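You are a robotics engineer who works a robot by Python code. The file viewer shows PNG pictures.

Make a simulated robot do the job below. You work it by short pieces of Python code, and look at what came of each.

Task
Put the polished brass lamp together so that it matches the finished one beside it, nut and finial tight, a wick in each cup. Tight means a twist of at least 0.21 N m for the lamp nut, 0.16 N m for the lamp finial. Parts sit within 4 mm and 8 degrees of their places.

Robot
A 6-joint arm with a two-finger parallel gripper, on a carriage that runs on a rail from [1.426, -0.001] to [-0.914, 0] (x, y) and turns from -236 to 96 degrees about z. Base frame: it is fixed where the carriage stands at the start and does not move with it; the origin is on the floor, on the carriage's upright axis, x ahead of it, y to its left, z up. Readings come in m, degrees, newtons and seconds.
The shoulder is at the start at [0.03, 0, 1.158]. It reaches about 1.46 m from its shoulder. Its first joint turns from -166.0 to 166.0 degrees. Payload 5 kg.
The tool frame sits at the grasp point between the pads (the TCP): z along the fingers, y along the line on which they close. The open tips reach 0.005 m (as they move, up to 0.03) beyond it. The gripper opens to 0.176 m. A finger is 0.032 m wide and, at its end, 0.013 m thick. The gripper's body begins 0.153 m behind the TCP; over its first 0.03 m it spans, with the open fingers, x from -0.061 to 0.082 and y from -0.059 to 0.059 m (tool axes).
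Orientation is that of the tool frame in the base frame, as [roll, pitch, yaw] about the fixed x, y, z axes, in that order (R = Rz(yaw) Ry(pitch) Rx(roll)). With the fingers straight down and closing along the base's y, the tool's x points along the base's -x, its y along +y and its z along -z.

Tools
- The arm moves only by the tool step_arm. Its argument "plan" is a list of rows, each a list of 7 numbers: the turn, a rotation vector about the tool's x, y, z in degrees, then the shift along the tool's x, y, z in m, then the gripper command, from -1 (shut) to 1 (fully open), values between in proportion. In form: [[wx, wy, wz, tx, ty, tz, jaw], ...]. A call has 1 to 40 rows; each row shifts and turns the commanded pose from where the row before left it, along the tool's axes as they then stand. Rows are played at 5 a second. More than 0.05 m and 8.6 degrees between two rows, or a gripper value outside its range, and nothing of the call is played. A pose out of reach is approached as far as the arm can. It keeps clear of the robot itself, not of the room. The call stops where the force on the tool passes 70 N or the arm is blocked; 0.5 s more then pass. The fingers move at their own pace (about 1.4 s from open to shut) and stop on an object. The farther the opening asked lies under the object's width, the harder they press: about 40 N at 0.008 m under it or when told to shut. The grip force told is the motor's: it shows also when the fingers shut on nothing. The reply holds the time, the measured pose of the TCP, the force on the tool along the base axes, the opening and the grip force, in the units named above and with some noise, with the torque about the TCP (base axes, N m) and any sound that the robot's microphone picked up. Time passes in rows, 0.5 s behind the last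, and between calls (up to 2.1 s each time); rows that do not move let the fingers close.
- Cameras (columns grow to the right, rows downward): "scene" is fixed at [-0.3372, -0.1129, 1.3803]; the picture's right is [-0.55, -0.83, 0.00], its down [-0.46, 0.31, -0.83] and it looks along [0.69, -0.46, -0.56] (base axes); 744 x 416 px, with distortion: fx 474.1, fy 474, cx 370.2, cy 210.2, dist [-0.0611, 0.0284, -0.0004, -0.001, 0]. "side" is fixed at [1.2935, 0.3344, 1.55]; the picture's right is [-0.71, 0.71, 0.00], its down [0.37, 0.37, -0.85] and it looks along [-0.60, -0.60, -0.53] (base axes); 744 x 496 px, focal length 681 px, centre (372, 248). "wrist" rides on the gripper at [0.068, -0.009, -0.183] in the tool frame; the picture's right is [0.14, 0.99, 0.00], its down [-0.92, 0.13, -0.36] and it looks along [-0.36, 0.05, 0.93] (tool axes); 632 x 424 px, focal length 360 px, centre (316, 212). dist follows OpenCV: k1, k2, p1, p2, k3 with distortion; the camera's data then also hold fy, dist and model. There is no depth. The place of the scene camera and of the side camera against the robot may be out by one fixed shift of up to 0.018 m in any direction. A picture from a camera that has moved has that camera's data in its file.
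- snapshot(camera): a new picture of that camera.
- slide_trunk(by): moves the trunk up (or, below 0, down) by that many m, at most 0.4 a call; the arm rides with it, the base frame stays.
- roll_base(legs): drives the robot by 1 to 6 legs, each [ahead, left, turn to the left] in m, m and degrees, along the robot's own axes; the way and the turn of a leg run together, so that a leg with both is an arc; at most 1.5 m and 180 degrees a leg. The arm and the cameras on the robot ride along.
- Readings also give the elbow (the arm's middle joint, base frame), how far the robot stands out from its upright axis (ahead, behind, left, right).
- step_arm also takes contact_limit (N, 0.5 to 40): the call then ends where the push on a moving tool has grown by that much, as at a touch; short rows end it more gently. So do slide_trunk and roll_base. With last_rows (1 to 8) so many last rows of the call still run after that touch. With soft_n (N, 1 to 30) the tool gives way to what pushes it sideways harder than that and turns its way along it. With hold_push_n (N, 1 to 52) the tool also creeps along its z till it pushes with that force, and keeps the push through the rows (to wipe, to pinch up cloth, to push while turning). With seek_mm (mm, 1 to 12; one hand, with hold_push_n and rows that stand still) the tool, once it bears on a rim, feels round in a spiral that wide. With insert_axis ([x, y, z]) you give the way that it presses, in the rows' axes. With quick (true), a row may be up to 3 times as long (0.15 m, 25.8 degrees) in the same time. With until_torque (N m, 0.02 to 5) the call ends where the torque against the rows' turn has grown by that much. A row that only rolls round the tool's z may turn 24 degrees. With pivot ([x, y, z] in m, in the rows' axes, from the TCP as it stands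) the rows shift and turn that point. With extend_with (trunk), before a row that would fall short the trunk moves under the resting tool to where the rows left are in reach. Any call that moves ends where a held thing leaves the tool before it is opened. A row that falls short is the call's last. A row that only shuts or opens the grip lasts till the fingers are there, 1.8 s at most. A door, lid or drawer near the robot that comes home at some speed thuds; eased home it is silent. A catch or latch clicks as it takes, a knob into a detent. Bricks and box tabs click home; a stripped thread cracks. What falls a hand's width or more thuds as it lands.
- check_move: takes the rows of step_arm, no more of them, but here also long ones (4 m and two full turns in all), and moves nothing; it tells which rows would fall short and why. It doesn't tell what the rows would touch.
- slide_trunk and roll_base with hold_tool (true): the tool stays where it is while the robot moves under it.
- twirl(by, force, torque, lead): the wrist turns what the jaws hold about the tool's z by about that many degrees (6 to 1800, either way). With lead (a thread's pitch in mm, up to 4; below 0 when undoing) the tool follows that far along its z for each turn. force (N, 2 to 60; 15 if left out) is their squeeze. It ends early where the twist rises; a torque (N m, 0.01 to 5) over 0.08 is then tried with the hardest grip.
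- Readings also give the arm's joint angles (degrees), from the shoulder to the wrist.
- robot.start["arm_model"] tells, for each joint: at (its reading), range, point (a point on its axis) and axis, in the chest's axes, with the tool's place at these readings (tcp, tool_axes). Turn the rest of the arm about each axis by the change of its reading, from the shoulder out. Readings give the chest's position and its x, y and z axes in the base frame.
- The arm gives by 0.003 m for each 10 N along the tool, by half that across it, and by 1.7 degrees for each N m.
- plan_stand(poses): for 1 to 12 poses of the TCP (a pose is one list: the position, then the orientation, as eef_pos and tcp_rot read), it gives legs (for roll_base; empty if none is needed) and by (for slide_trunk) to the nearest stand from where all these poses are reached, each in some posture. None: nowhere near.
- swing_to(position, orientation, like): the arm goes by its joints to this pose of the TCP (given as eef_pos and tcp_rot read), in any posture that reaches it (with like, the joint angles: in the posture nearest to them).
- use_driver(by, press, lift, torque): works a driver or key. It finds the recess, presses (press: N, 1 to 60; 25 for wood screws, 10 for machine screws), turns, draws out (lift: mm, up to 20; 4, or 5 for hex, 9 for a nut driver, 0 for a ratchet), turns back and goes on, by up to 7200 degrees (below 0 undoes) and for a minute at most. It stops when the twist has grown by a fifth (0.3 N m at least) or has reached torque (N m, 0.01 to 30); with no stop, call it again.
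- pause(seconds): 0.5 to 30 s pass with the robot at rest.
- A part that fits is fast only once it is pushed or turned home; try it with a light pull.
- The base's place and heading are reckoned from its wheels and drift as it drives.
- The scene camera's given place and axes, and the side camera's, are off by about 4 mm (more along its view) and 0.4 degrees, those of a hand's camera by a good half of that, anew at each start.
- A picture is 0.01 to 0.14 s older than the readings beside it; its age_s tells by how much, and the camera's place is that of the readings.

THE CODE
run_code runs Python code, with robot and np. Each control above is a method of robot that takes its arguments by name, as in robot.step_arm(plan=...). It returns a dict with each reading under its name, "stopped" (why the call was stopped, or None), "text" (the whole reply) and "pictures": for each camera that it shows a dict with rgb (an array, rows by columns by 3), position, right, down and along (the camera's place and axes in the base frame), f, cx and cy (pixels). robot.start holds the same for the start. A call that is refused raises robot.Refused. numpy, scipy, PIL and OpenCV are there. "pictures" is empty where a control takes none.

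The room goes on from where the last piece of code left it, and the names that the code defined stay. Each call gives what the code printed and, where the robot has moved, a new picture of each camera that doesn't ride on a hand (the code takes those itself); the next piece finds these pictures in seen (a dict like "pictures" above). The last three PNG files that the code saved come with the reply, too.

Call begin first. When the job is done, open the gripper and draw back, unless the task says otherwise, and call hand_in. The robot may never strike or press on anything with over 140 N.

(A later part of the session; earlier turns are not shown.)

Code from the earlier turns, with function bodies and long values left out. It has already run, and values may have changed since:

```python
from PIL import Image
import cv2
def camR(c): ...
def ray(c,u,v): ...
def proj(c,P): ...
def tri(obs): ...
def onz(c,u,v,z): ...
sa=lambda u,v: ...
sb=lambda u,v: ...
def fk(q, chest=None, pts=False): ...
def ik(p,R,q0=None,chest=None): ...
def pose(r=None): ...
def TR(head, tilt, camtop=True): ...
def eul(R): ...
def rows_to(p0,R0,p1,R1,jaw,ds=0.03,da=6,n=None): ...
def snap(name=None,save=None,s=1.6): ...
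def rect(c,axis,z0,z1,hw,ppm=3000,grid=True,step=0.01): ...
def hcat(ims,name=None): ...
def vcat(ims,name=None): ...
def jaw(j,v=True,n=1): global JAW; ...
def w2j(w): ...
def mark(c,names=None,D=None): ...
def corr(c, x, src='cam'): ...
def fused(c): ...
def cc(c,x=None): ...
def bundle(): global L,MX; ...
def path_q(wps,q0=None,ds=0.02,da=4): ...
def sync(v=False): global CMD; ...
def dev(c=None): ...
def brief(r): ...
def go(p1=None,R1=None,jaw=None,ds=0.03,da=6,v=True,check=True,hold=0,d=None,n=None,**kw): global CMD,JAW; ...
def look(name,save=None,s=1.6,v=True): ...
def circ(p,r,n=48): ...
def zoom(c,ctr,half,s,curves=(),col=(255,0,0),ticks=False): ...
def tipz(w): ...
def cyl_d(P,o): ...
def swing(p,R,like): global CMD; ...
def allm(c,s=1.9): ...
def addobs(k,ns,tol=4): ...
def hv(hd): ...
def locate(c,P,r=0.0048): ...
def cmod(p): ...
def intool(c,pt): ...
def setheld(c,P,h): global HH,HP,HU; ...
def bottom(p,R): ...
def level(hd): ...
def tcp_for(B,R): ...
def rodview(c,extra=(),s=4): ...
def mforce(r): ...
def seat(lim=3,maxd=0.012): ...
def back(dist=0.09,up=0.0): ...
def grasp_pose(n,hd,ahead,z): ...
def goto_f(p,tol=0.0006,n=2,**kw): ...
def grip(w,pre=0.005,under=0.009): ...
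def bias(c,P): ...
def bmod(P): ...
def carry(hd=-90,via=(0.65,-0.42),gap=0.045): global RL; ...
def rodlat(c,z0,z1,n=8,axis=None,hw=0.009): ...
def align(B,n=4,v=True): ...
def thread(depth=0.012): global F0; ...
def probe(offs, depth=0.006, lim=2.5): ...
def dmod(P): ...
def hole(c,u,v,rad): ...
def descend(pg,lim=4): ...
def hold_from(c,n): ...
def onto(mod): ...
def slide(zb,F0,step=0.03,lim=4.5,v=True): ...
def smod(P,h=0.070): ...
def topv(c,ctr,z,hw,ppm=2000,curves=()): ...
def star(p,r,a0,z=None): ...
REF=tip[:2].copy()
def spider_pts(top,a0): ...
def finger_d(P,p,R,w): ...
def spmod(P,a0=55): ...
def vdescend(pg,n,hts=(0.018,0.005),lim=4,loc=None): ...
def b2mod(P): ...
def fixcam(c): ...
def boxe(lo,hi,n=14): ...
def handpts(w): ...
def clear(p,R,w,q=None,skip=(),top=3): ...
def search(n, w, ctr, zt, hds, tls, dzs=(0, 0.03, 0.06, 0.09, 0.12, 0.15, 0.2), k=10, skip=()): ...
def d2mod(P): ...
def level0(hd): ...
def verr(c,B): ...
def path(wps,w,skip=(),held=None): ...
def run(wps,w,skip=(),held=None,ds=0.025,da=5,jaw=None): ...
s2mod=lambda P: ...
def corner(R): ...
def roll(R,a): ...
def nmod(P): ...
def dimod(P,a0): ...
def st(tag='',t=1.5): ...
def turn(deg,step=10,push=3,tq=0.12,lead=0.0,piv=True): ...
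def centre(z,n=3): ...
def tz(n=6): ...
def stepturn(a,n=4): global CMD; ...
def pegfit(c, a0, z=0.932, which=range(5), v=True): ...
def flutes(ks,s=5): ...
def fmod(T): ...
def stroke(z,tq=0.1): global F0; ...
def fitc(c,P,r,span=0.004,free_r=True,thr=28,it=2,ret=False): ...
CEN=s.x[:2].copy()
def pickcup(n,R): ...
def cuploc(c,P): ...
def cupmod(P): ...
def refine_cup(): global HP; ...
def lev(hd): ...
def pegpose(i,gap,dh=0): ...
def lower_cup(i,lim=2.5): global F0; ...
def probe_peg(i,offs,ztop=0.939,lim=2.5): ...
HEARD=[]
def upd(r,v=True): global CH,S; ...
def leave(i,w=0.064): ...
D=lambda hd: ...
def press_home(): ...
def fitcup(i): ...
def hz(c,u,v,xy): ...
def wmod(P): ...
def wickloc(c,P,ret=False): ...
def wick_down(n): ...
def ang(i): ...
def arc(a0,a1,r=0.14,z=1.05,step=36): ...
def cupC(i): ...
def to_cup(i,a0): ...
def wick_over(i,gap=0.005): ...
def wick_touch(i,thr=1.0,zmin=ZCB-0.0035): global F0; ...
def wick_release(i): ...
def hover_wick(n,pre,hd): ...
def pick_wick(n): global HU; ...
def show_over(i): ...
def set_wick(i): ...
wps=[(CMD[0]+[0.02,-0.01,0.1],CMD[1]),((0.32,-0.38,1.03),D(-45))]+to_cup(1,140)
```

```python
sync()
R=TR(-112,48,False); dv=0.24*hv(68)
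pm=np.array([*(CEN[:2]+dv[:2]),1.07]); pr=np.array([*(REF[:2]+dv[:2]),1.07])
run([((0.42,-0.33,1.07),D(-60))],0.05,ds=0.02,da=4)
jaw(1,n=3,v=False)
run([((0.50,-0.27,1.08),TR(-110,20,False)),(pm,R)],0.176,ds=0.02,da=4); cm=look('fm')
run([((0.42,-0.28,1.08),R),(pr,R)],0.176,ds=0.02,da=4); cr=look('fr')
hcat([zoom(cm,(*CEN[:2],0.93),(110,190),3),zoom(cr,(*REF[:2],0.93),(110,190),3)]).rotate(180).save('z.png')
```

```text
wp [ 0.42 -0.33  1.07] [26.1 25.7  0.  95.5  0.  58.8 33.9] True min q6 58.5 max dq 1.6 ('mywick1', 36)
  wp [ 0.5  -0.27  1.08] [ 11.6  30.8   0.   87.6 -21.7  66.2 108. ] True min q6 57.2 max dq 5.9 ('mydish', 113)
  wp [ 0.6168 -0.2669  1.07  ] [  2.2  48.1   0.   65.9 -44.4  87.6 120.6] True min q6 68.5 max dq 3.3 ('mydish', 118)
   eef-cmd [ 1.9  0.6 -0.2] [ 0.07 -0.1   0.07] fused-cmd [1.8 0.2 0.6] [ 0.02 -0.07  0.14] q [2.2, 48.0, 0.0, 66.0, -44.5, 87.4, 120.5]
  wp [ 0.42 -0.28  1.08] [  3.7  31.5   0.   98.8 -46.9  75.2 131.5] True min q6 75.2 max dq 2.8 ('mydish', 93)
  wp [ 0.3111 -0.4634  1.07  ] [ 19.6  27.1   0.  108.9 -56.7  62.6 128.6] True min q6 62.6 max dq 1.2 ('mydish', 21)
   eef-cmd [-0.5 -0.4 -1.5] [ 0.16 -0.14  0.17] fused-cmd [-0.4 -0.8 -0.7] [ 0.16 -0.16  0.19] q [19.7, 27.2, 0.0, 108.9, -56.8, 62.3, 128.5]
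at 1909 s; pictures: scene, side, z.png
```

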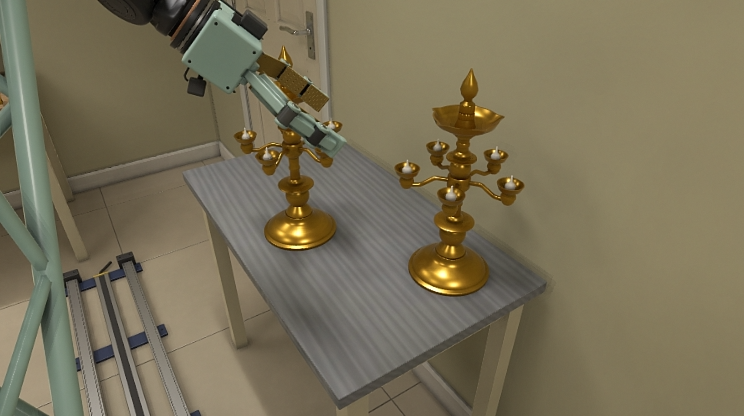

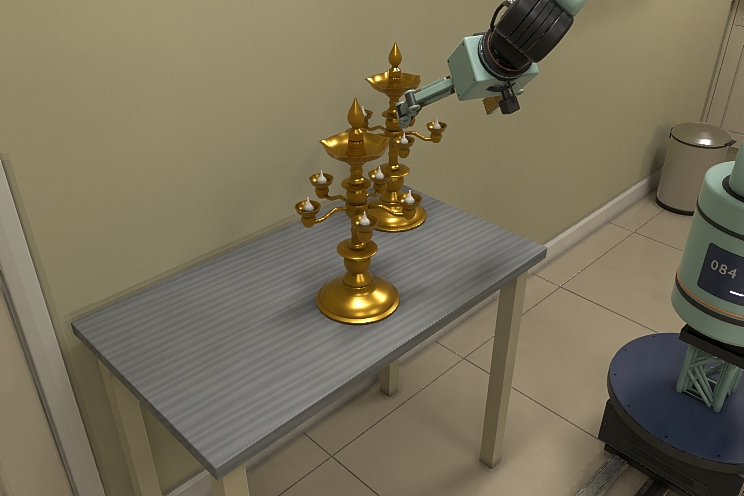

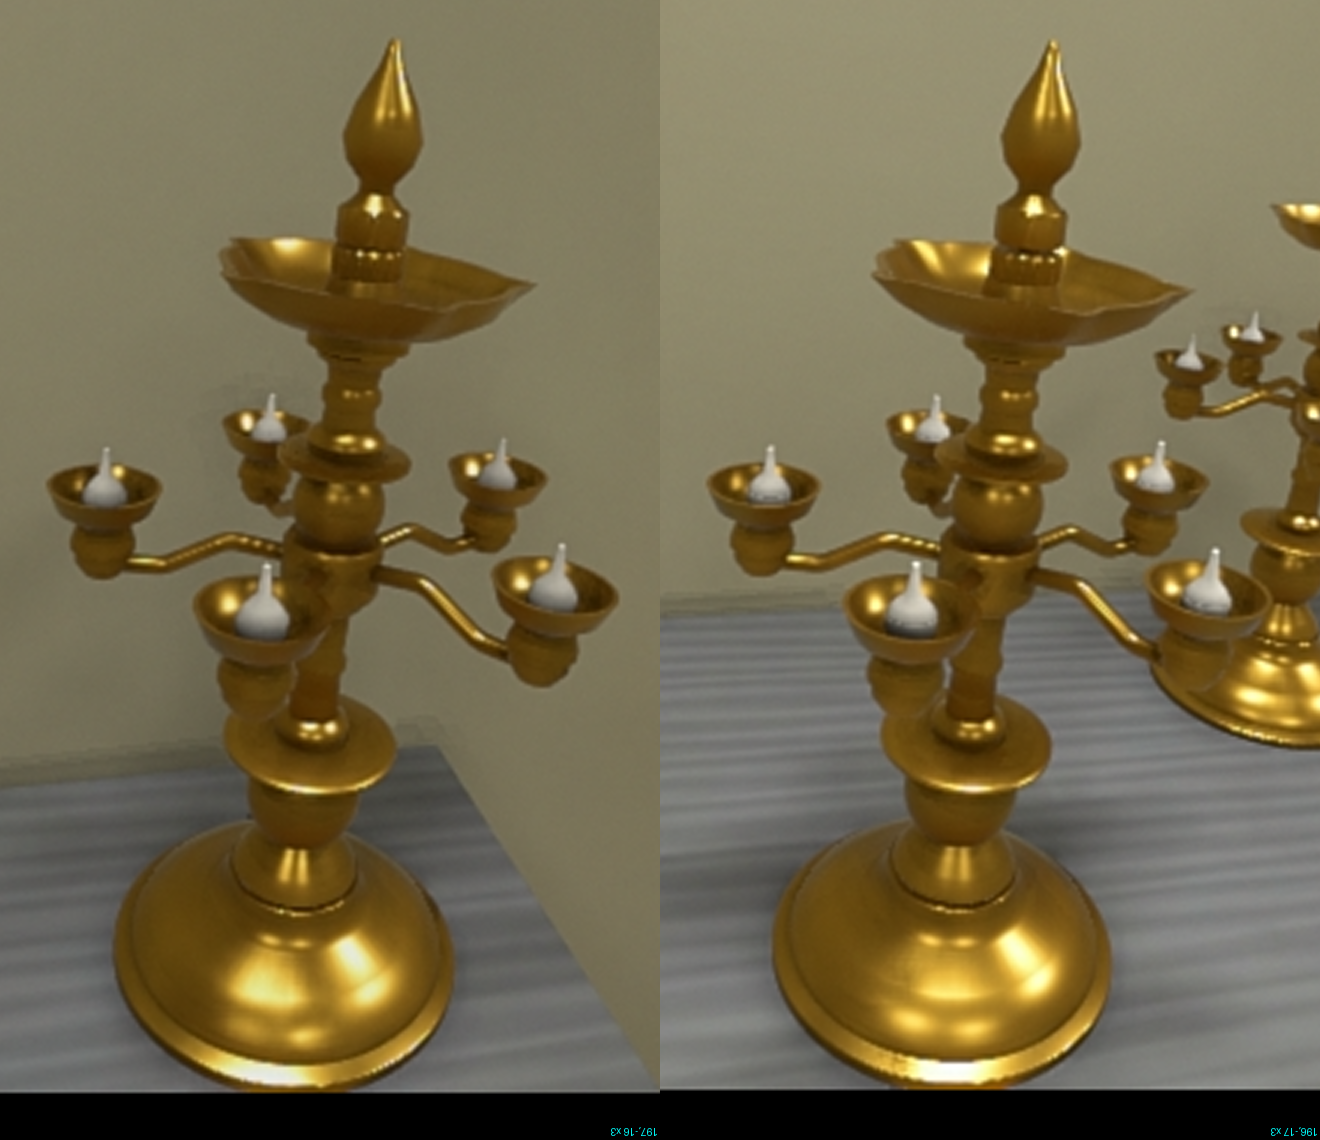

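```python
run([((0.29,-0.33,1.12),TR(-105,35,False)),((0.22,-0.12,1.2),D(-30))],0.176,ds=0.025,da=5)
r=upd(robot.pause(seconds=3)); print(HEARD)
```

```text
wp [ 0.29 -0.33  1.12] [ 13.8  15.4   0.  114.  -41.8  59.3 116. ] True min q6 59.3 max dq 1.6 ('mydish', 36)
  wp [ 0.22 -0.12  1.2 ] [ 14.2  -0.4   0.  115.5   0.   64.9  15.8] True min q6 54.0 max dq 5.2 ('mydish', 142)
Traceback (most recent call last):
  File "code157", line 1, in <module>
    run([((0.29,-0.33,1.12),TR(-105,35,False)),((0.22,-0.12,1.2),D(-30))],0.176,ds=0.025,da=5)
    ~~~^^^^^^^^^^^^^^^^^^^^^^^^^^^^^^^^^^^^^^^^^^^^^^^^^^^^^^^^^^^^^^^^^^^^^^^^^^^^^^^^^^^^^^^
  File "code61", line 21, in run
    for i,(p,R) in enumerate(wps): go(p,R,ds=ds,da=da,v=False,jaw=jaw,hold=2*(i==len(wps)-1))
                                   ~~^^^^^^^^^^^^^^^^^^^^^^^^^^^^^^^^^^^^^^^^^^^^^^^^^^^^^^^^
  File "code14", line 23, in go
    if 'every row is in reach' not in t: raise RuntimeError(t)
                                         ^^^^^^^^^^^^^^^^^^^^^
RuntimeError: would fall short: row 12, 13, 14, 15, 16, 17 (row 12: the arm would meet the robot's body; short by 0.004 m and 1.0 degrees; the last pose is in reach with the trunk moved by 0.05 m; with extend_with the robot looks for a place from which the rows are in reach)
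at 1911 s; pictures: scene, side
```

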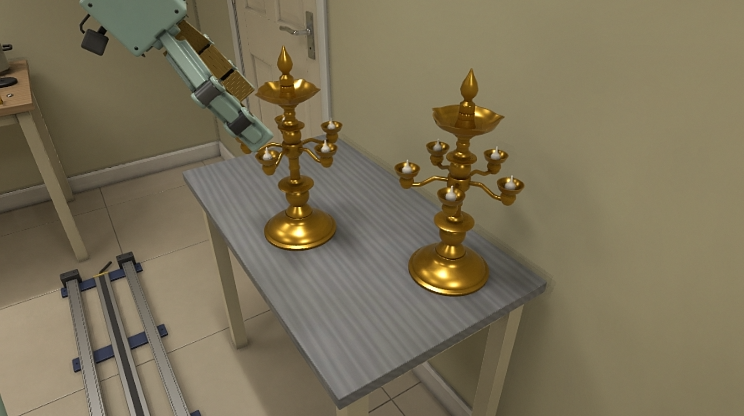

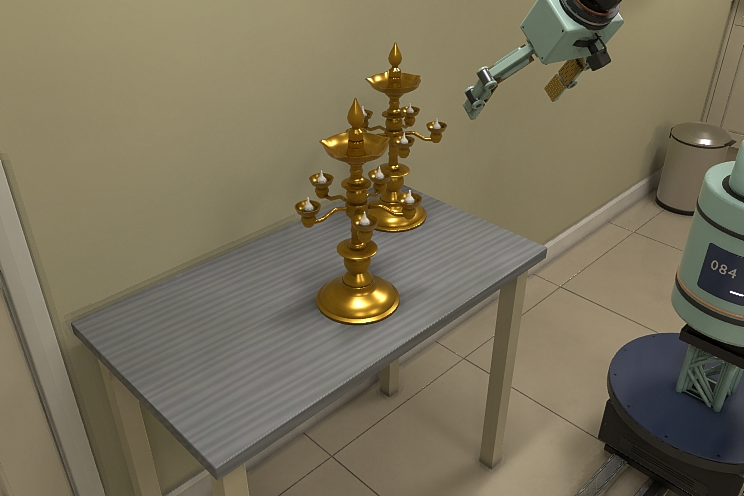

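```python
ims=[]
for k in ('scene','side'):
    a=robot.start['pictures'][k]['rgb']; b=seen[k]['rgb']
    d=np.clip(np.abs(cv2.GaussianBlur(a,(0,0),1).astype(int)-cv2.GaussianBlur(b,(0,0),1).astype(int))*3,0,255).astype(np.uint8)
    ims.append(hcat([Image.fromarray(a),Image.fromarray(d)]))
vcat(ims).save('diff.png')
hcat([zoom(seen['side'],(372,185),(90,150),3),zoom(seen['scene'],(380,170),(160,150),3)]).save('z.png')
```

```text
at 1911 s; pictures: diff.png, z.png
```

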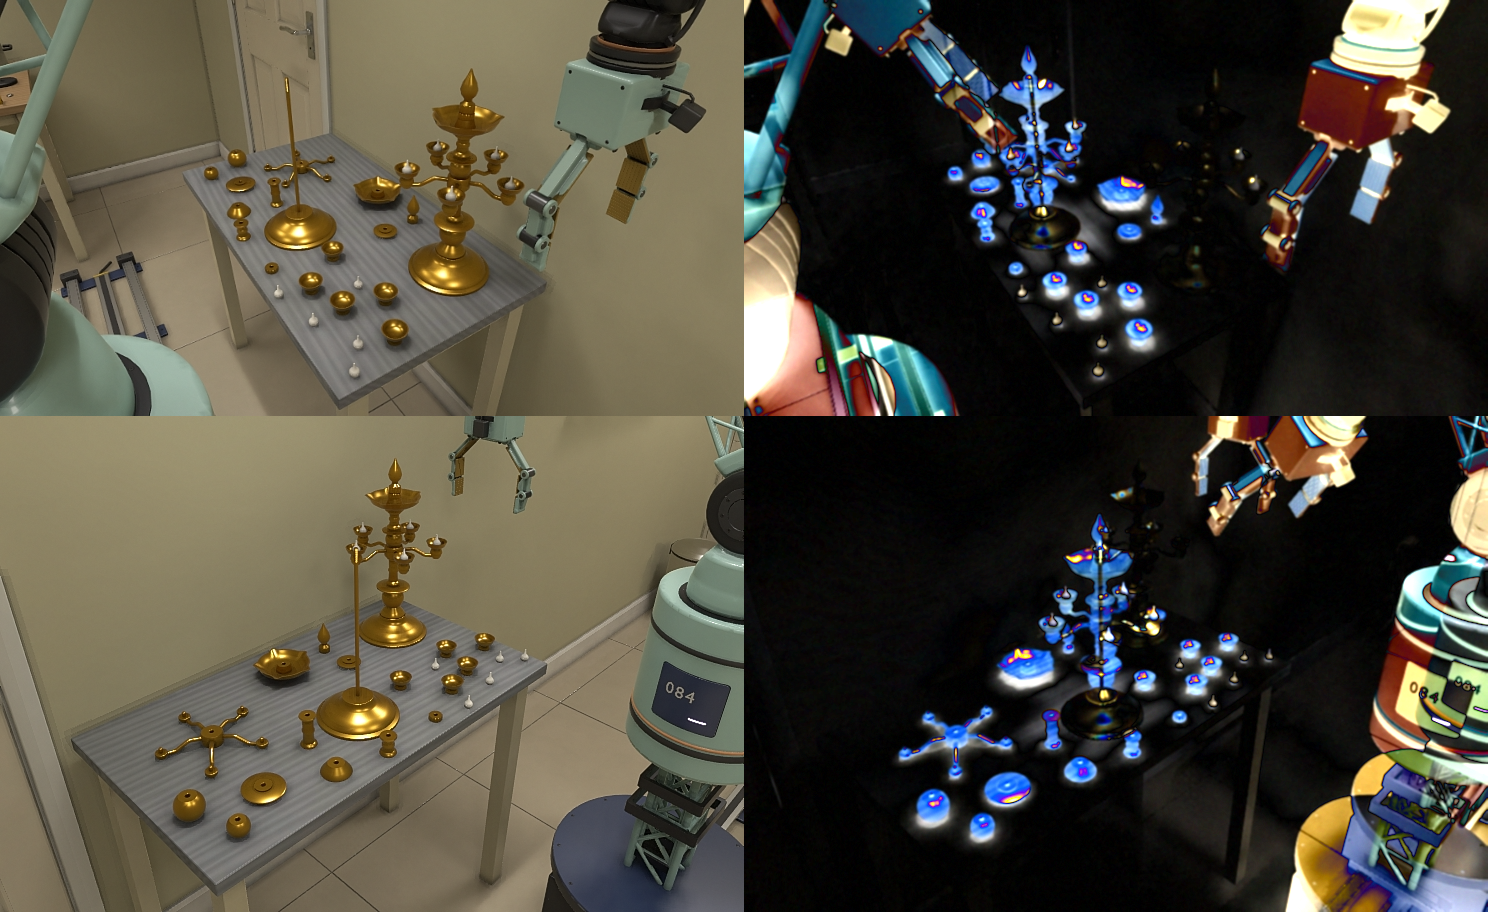

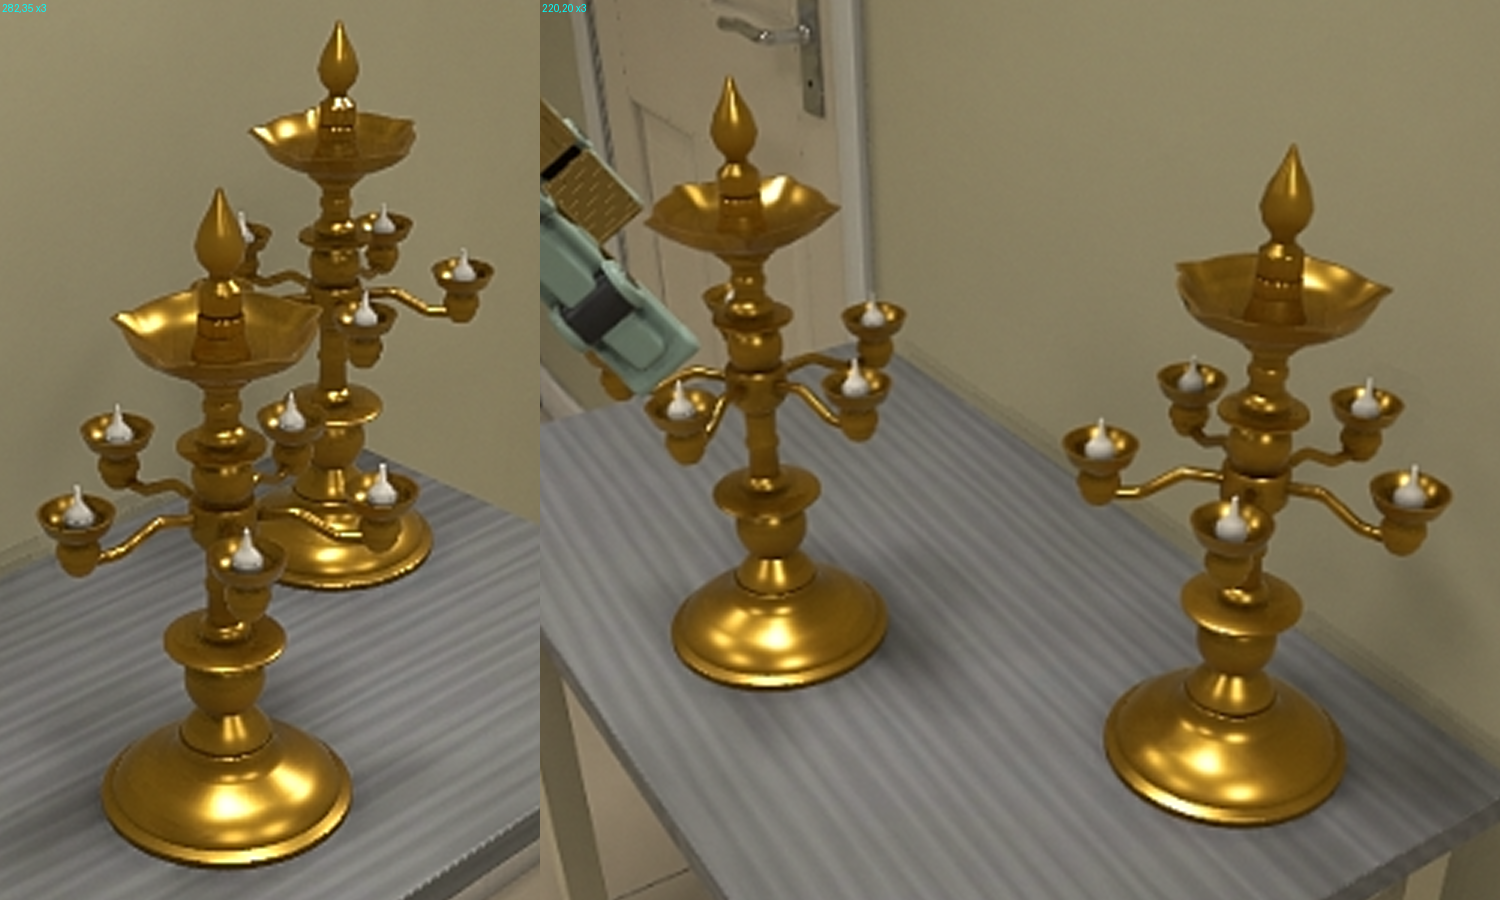

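```python
run([((0.37,-0.08,1.12),D(-30))],0.176,ds=0.025,da=5)
r=upd(robot.pause(seconds=3)); print(HEARD)
```

```text
wp [ 0.37 -0.08  1.12] [  7.3  14.1   0.  107.5   0.   58.4  22.7] True min q6 52.4 max dq 4.8 ('mydish', 137)
t 1917.9 p [0.3681, -0.0801, 1.1196] rot [-179.9, 0.1, 150.1] F [0.1, -0.7, 0.0] T [-0.01, -0.02, 0.01] open 0.1762 grip 0.1 stop None
   > mean force: [0.02, -0.01, 0.11]
   > stops so far: 1, the hardest at 94 N
[(1439.3, 'heard: snap'), (1484.9, 'heard: snap'), (1549.5, 'heard: snap'), (1611.3, 'heard: snap')]
at 1918 s; pictures: scene, side
```

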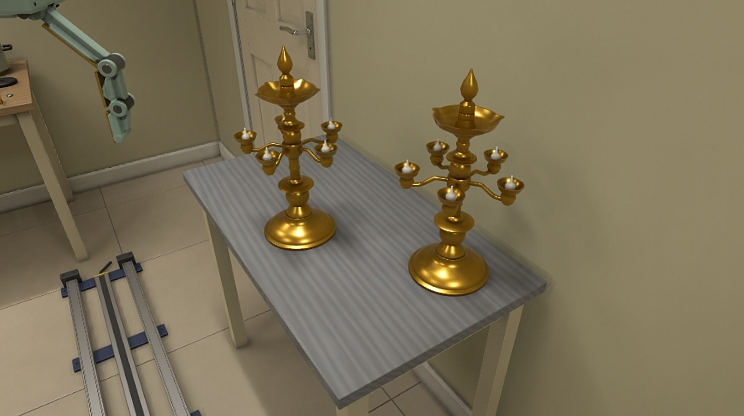

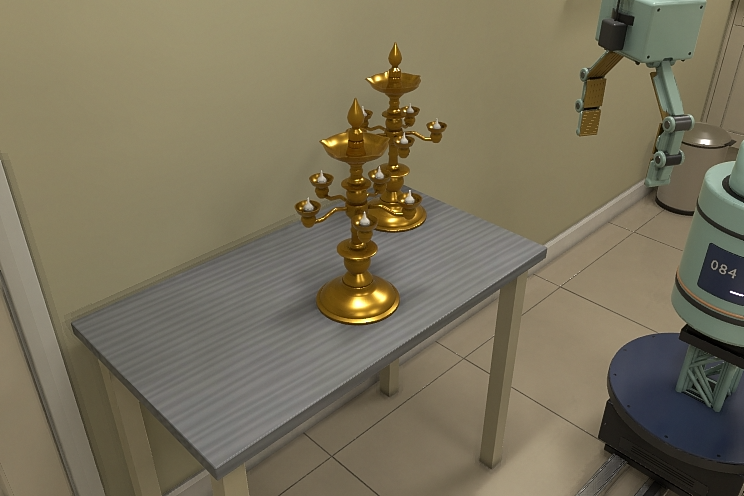

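Request:
hand_in()

```text
Handed in.
```

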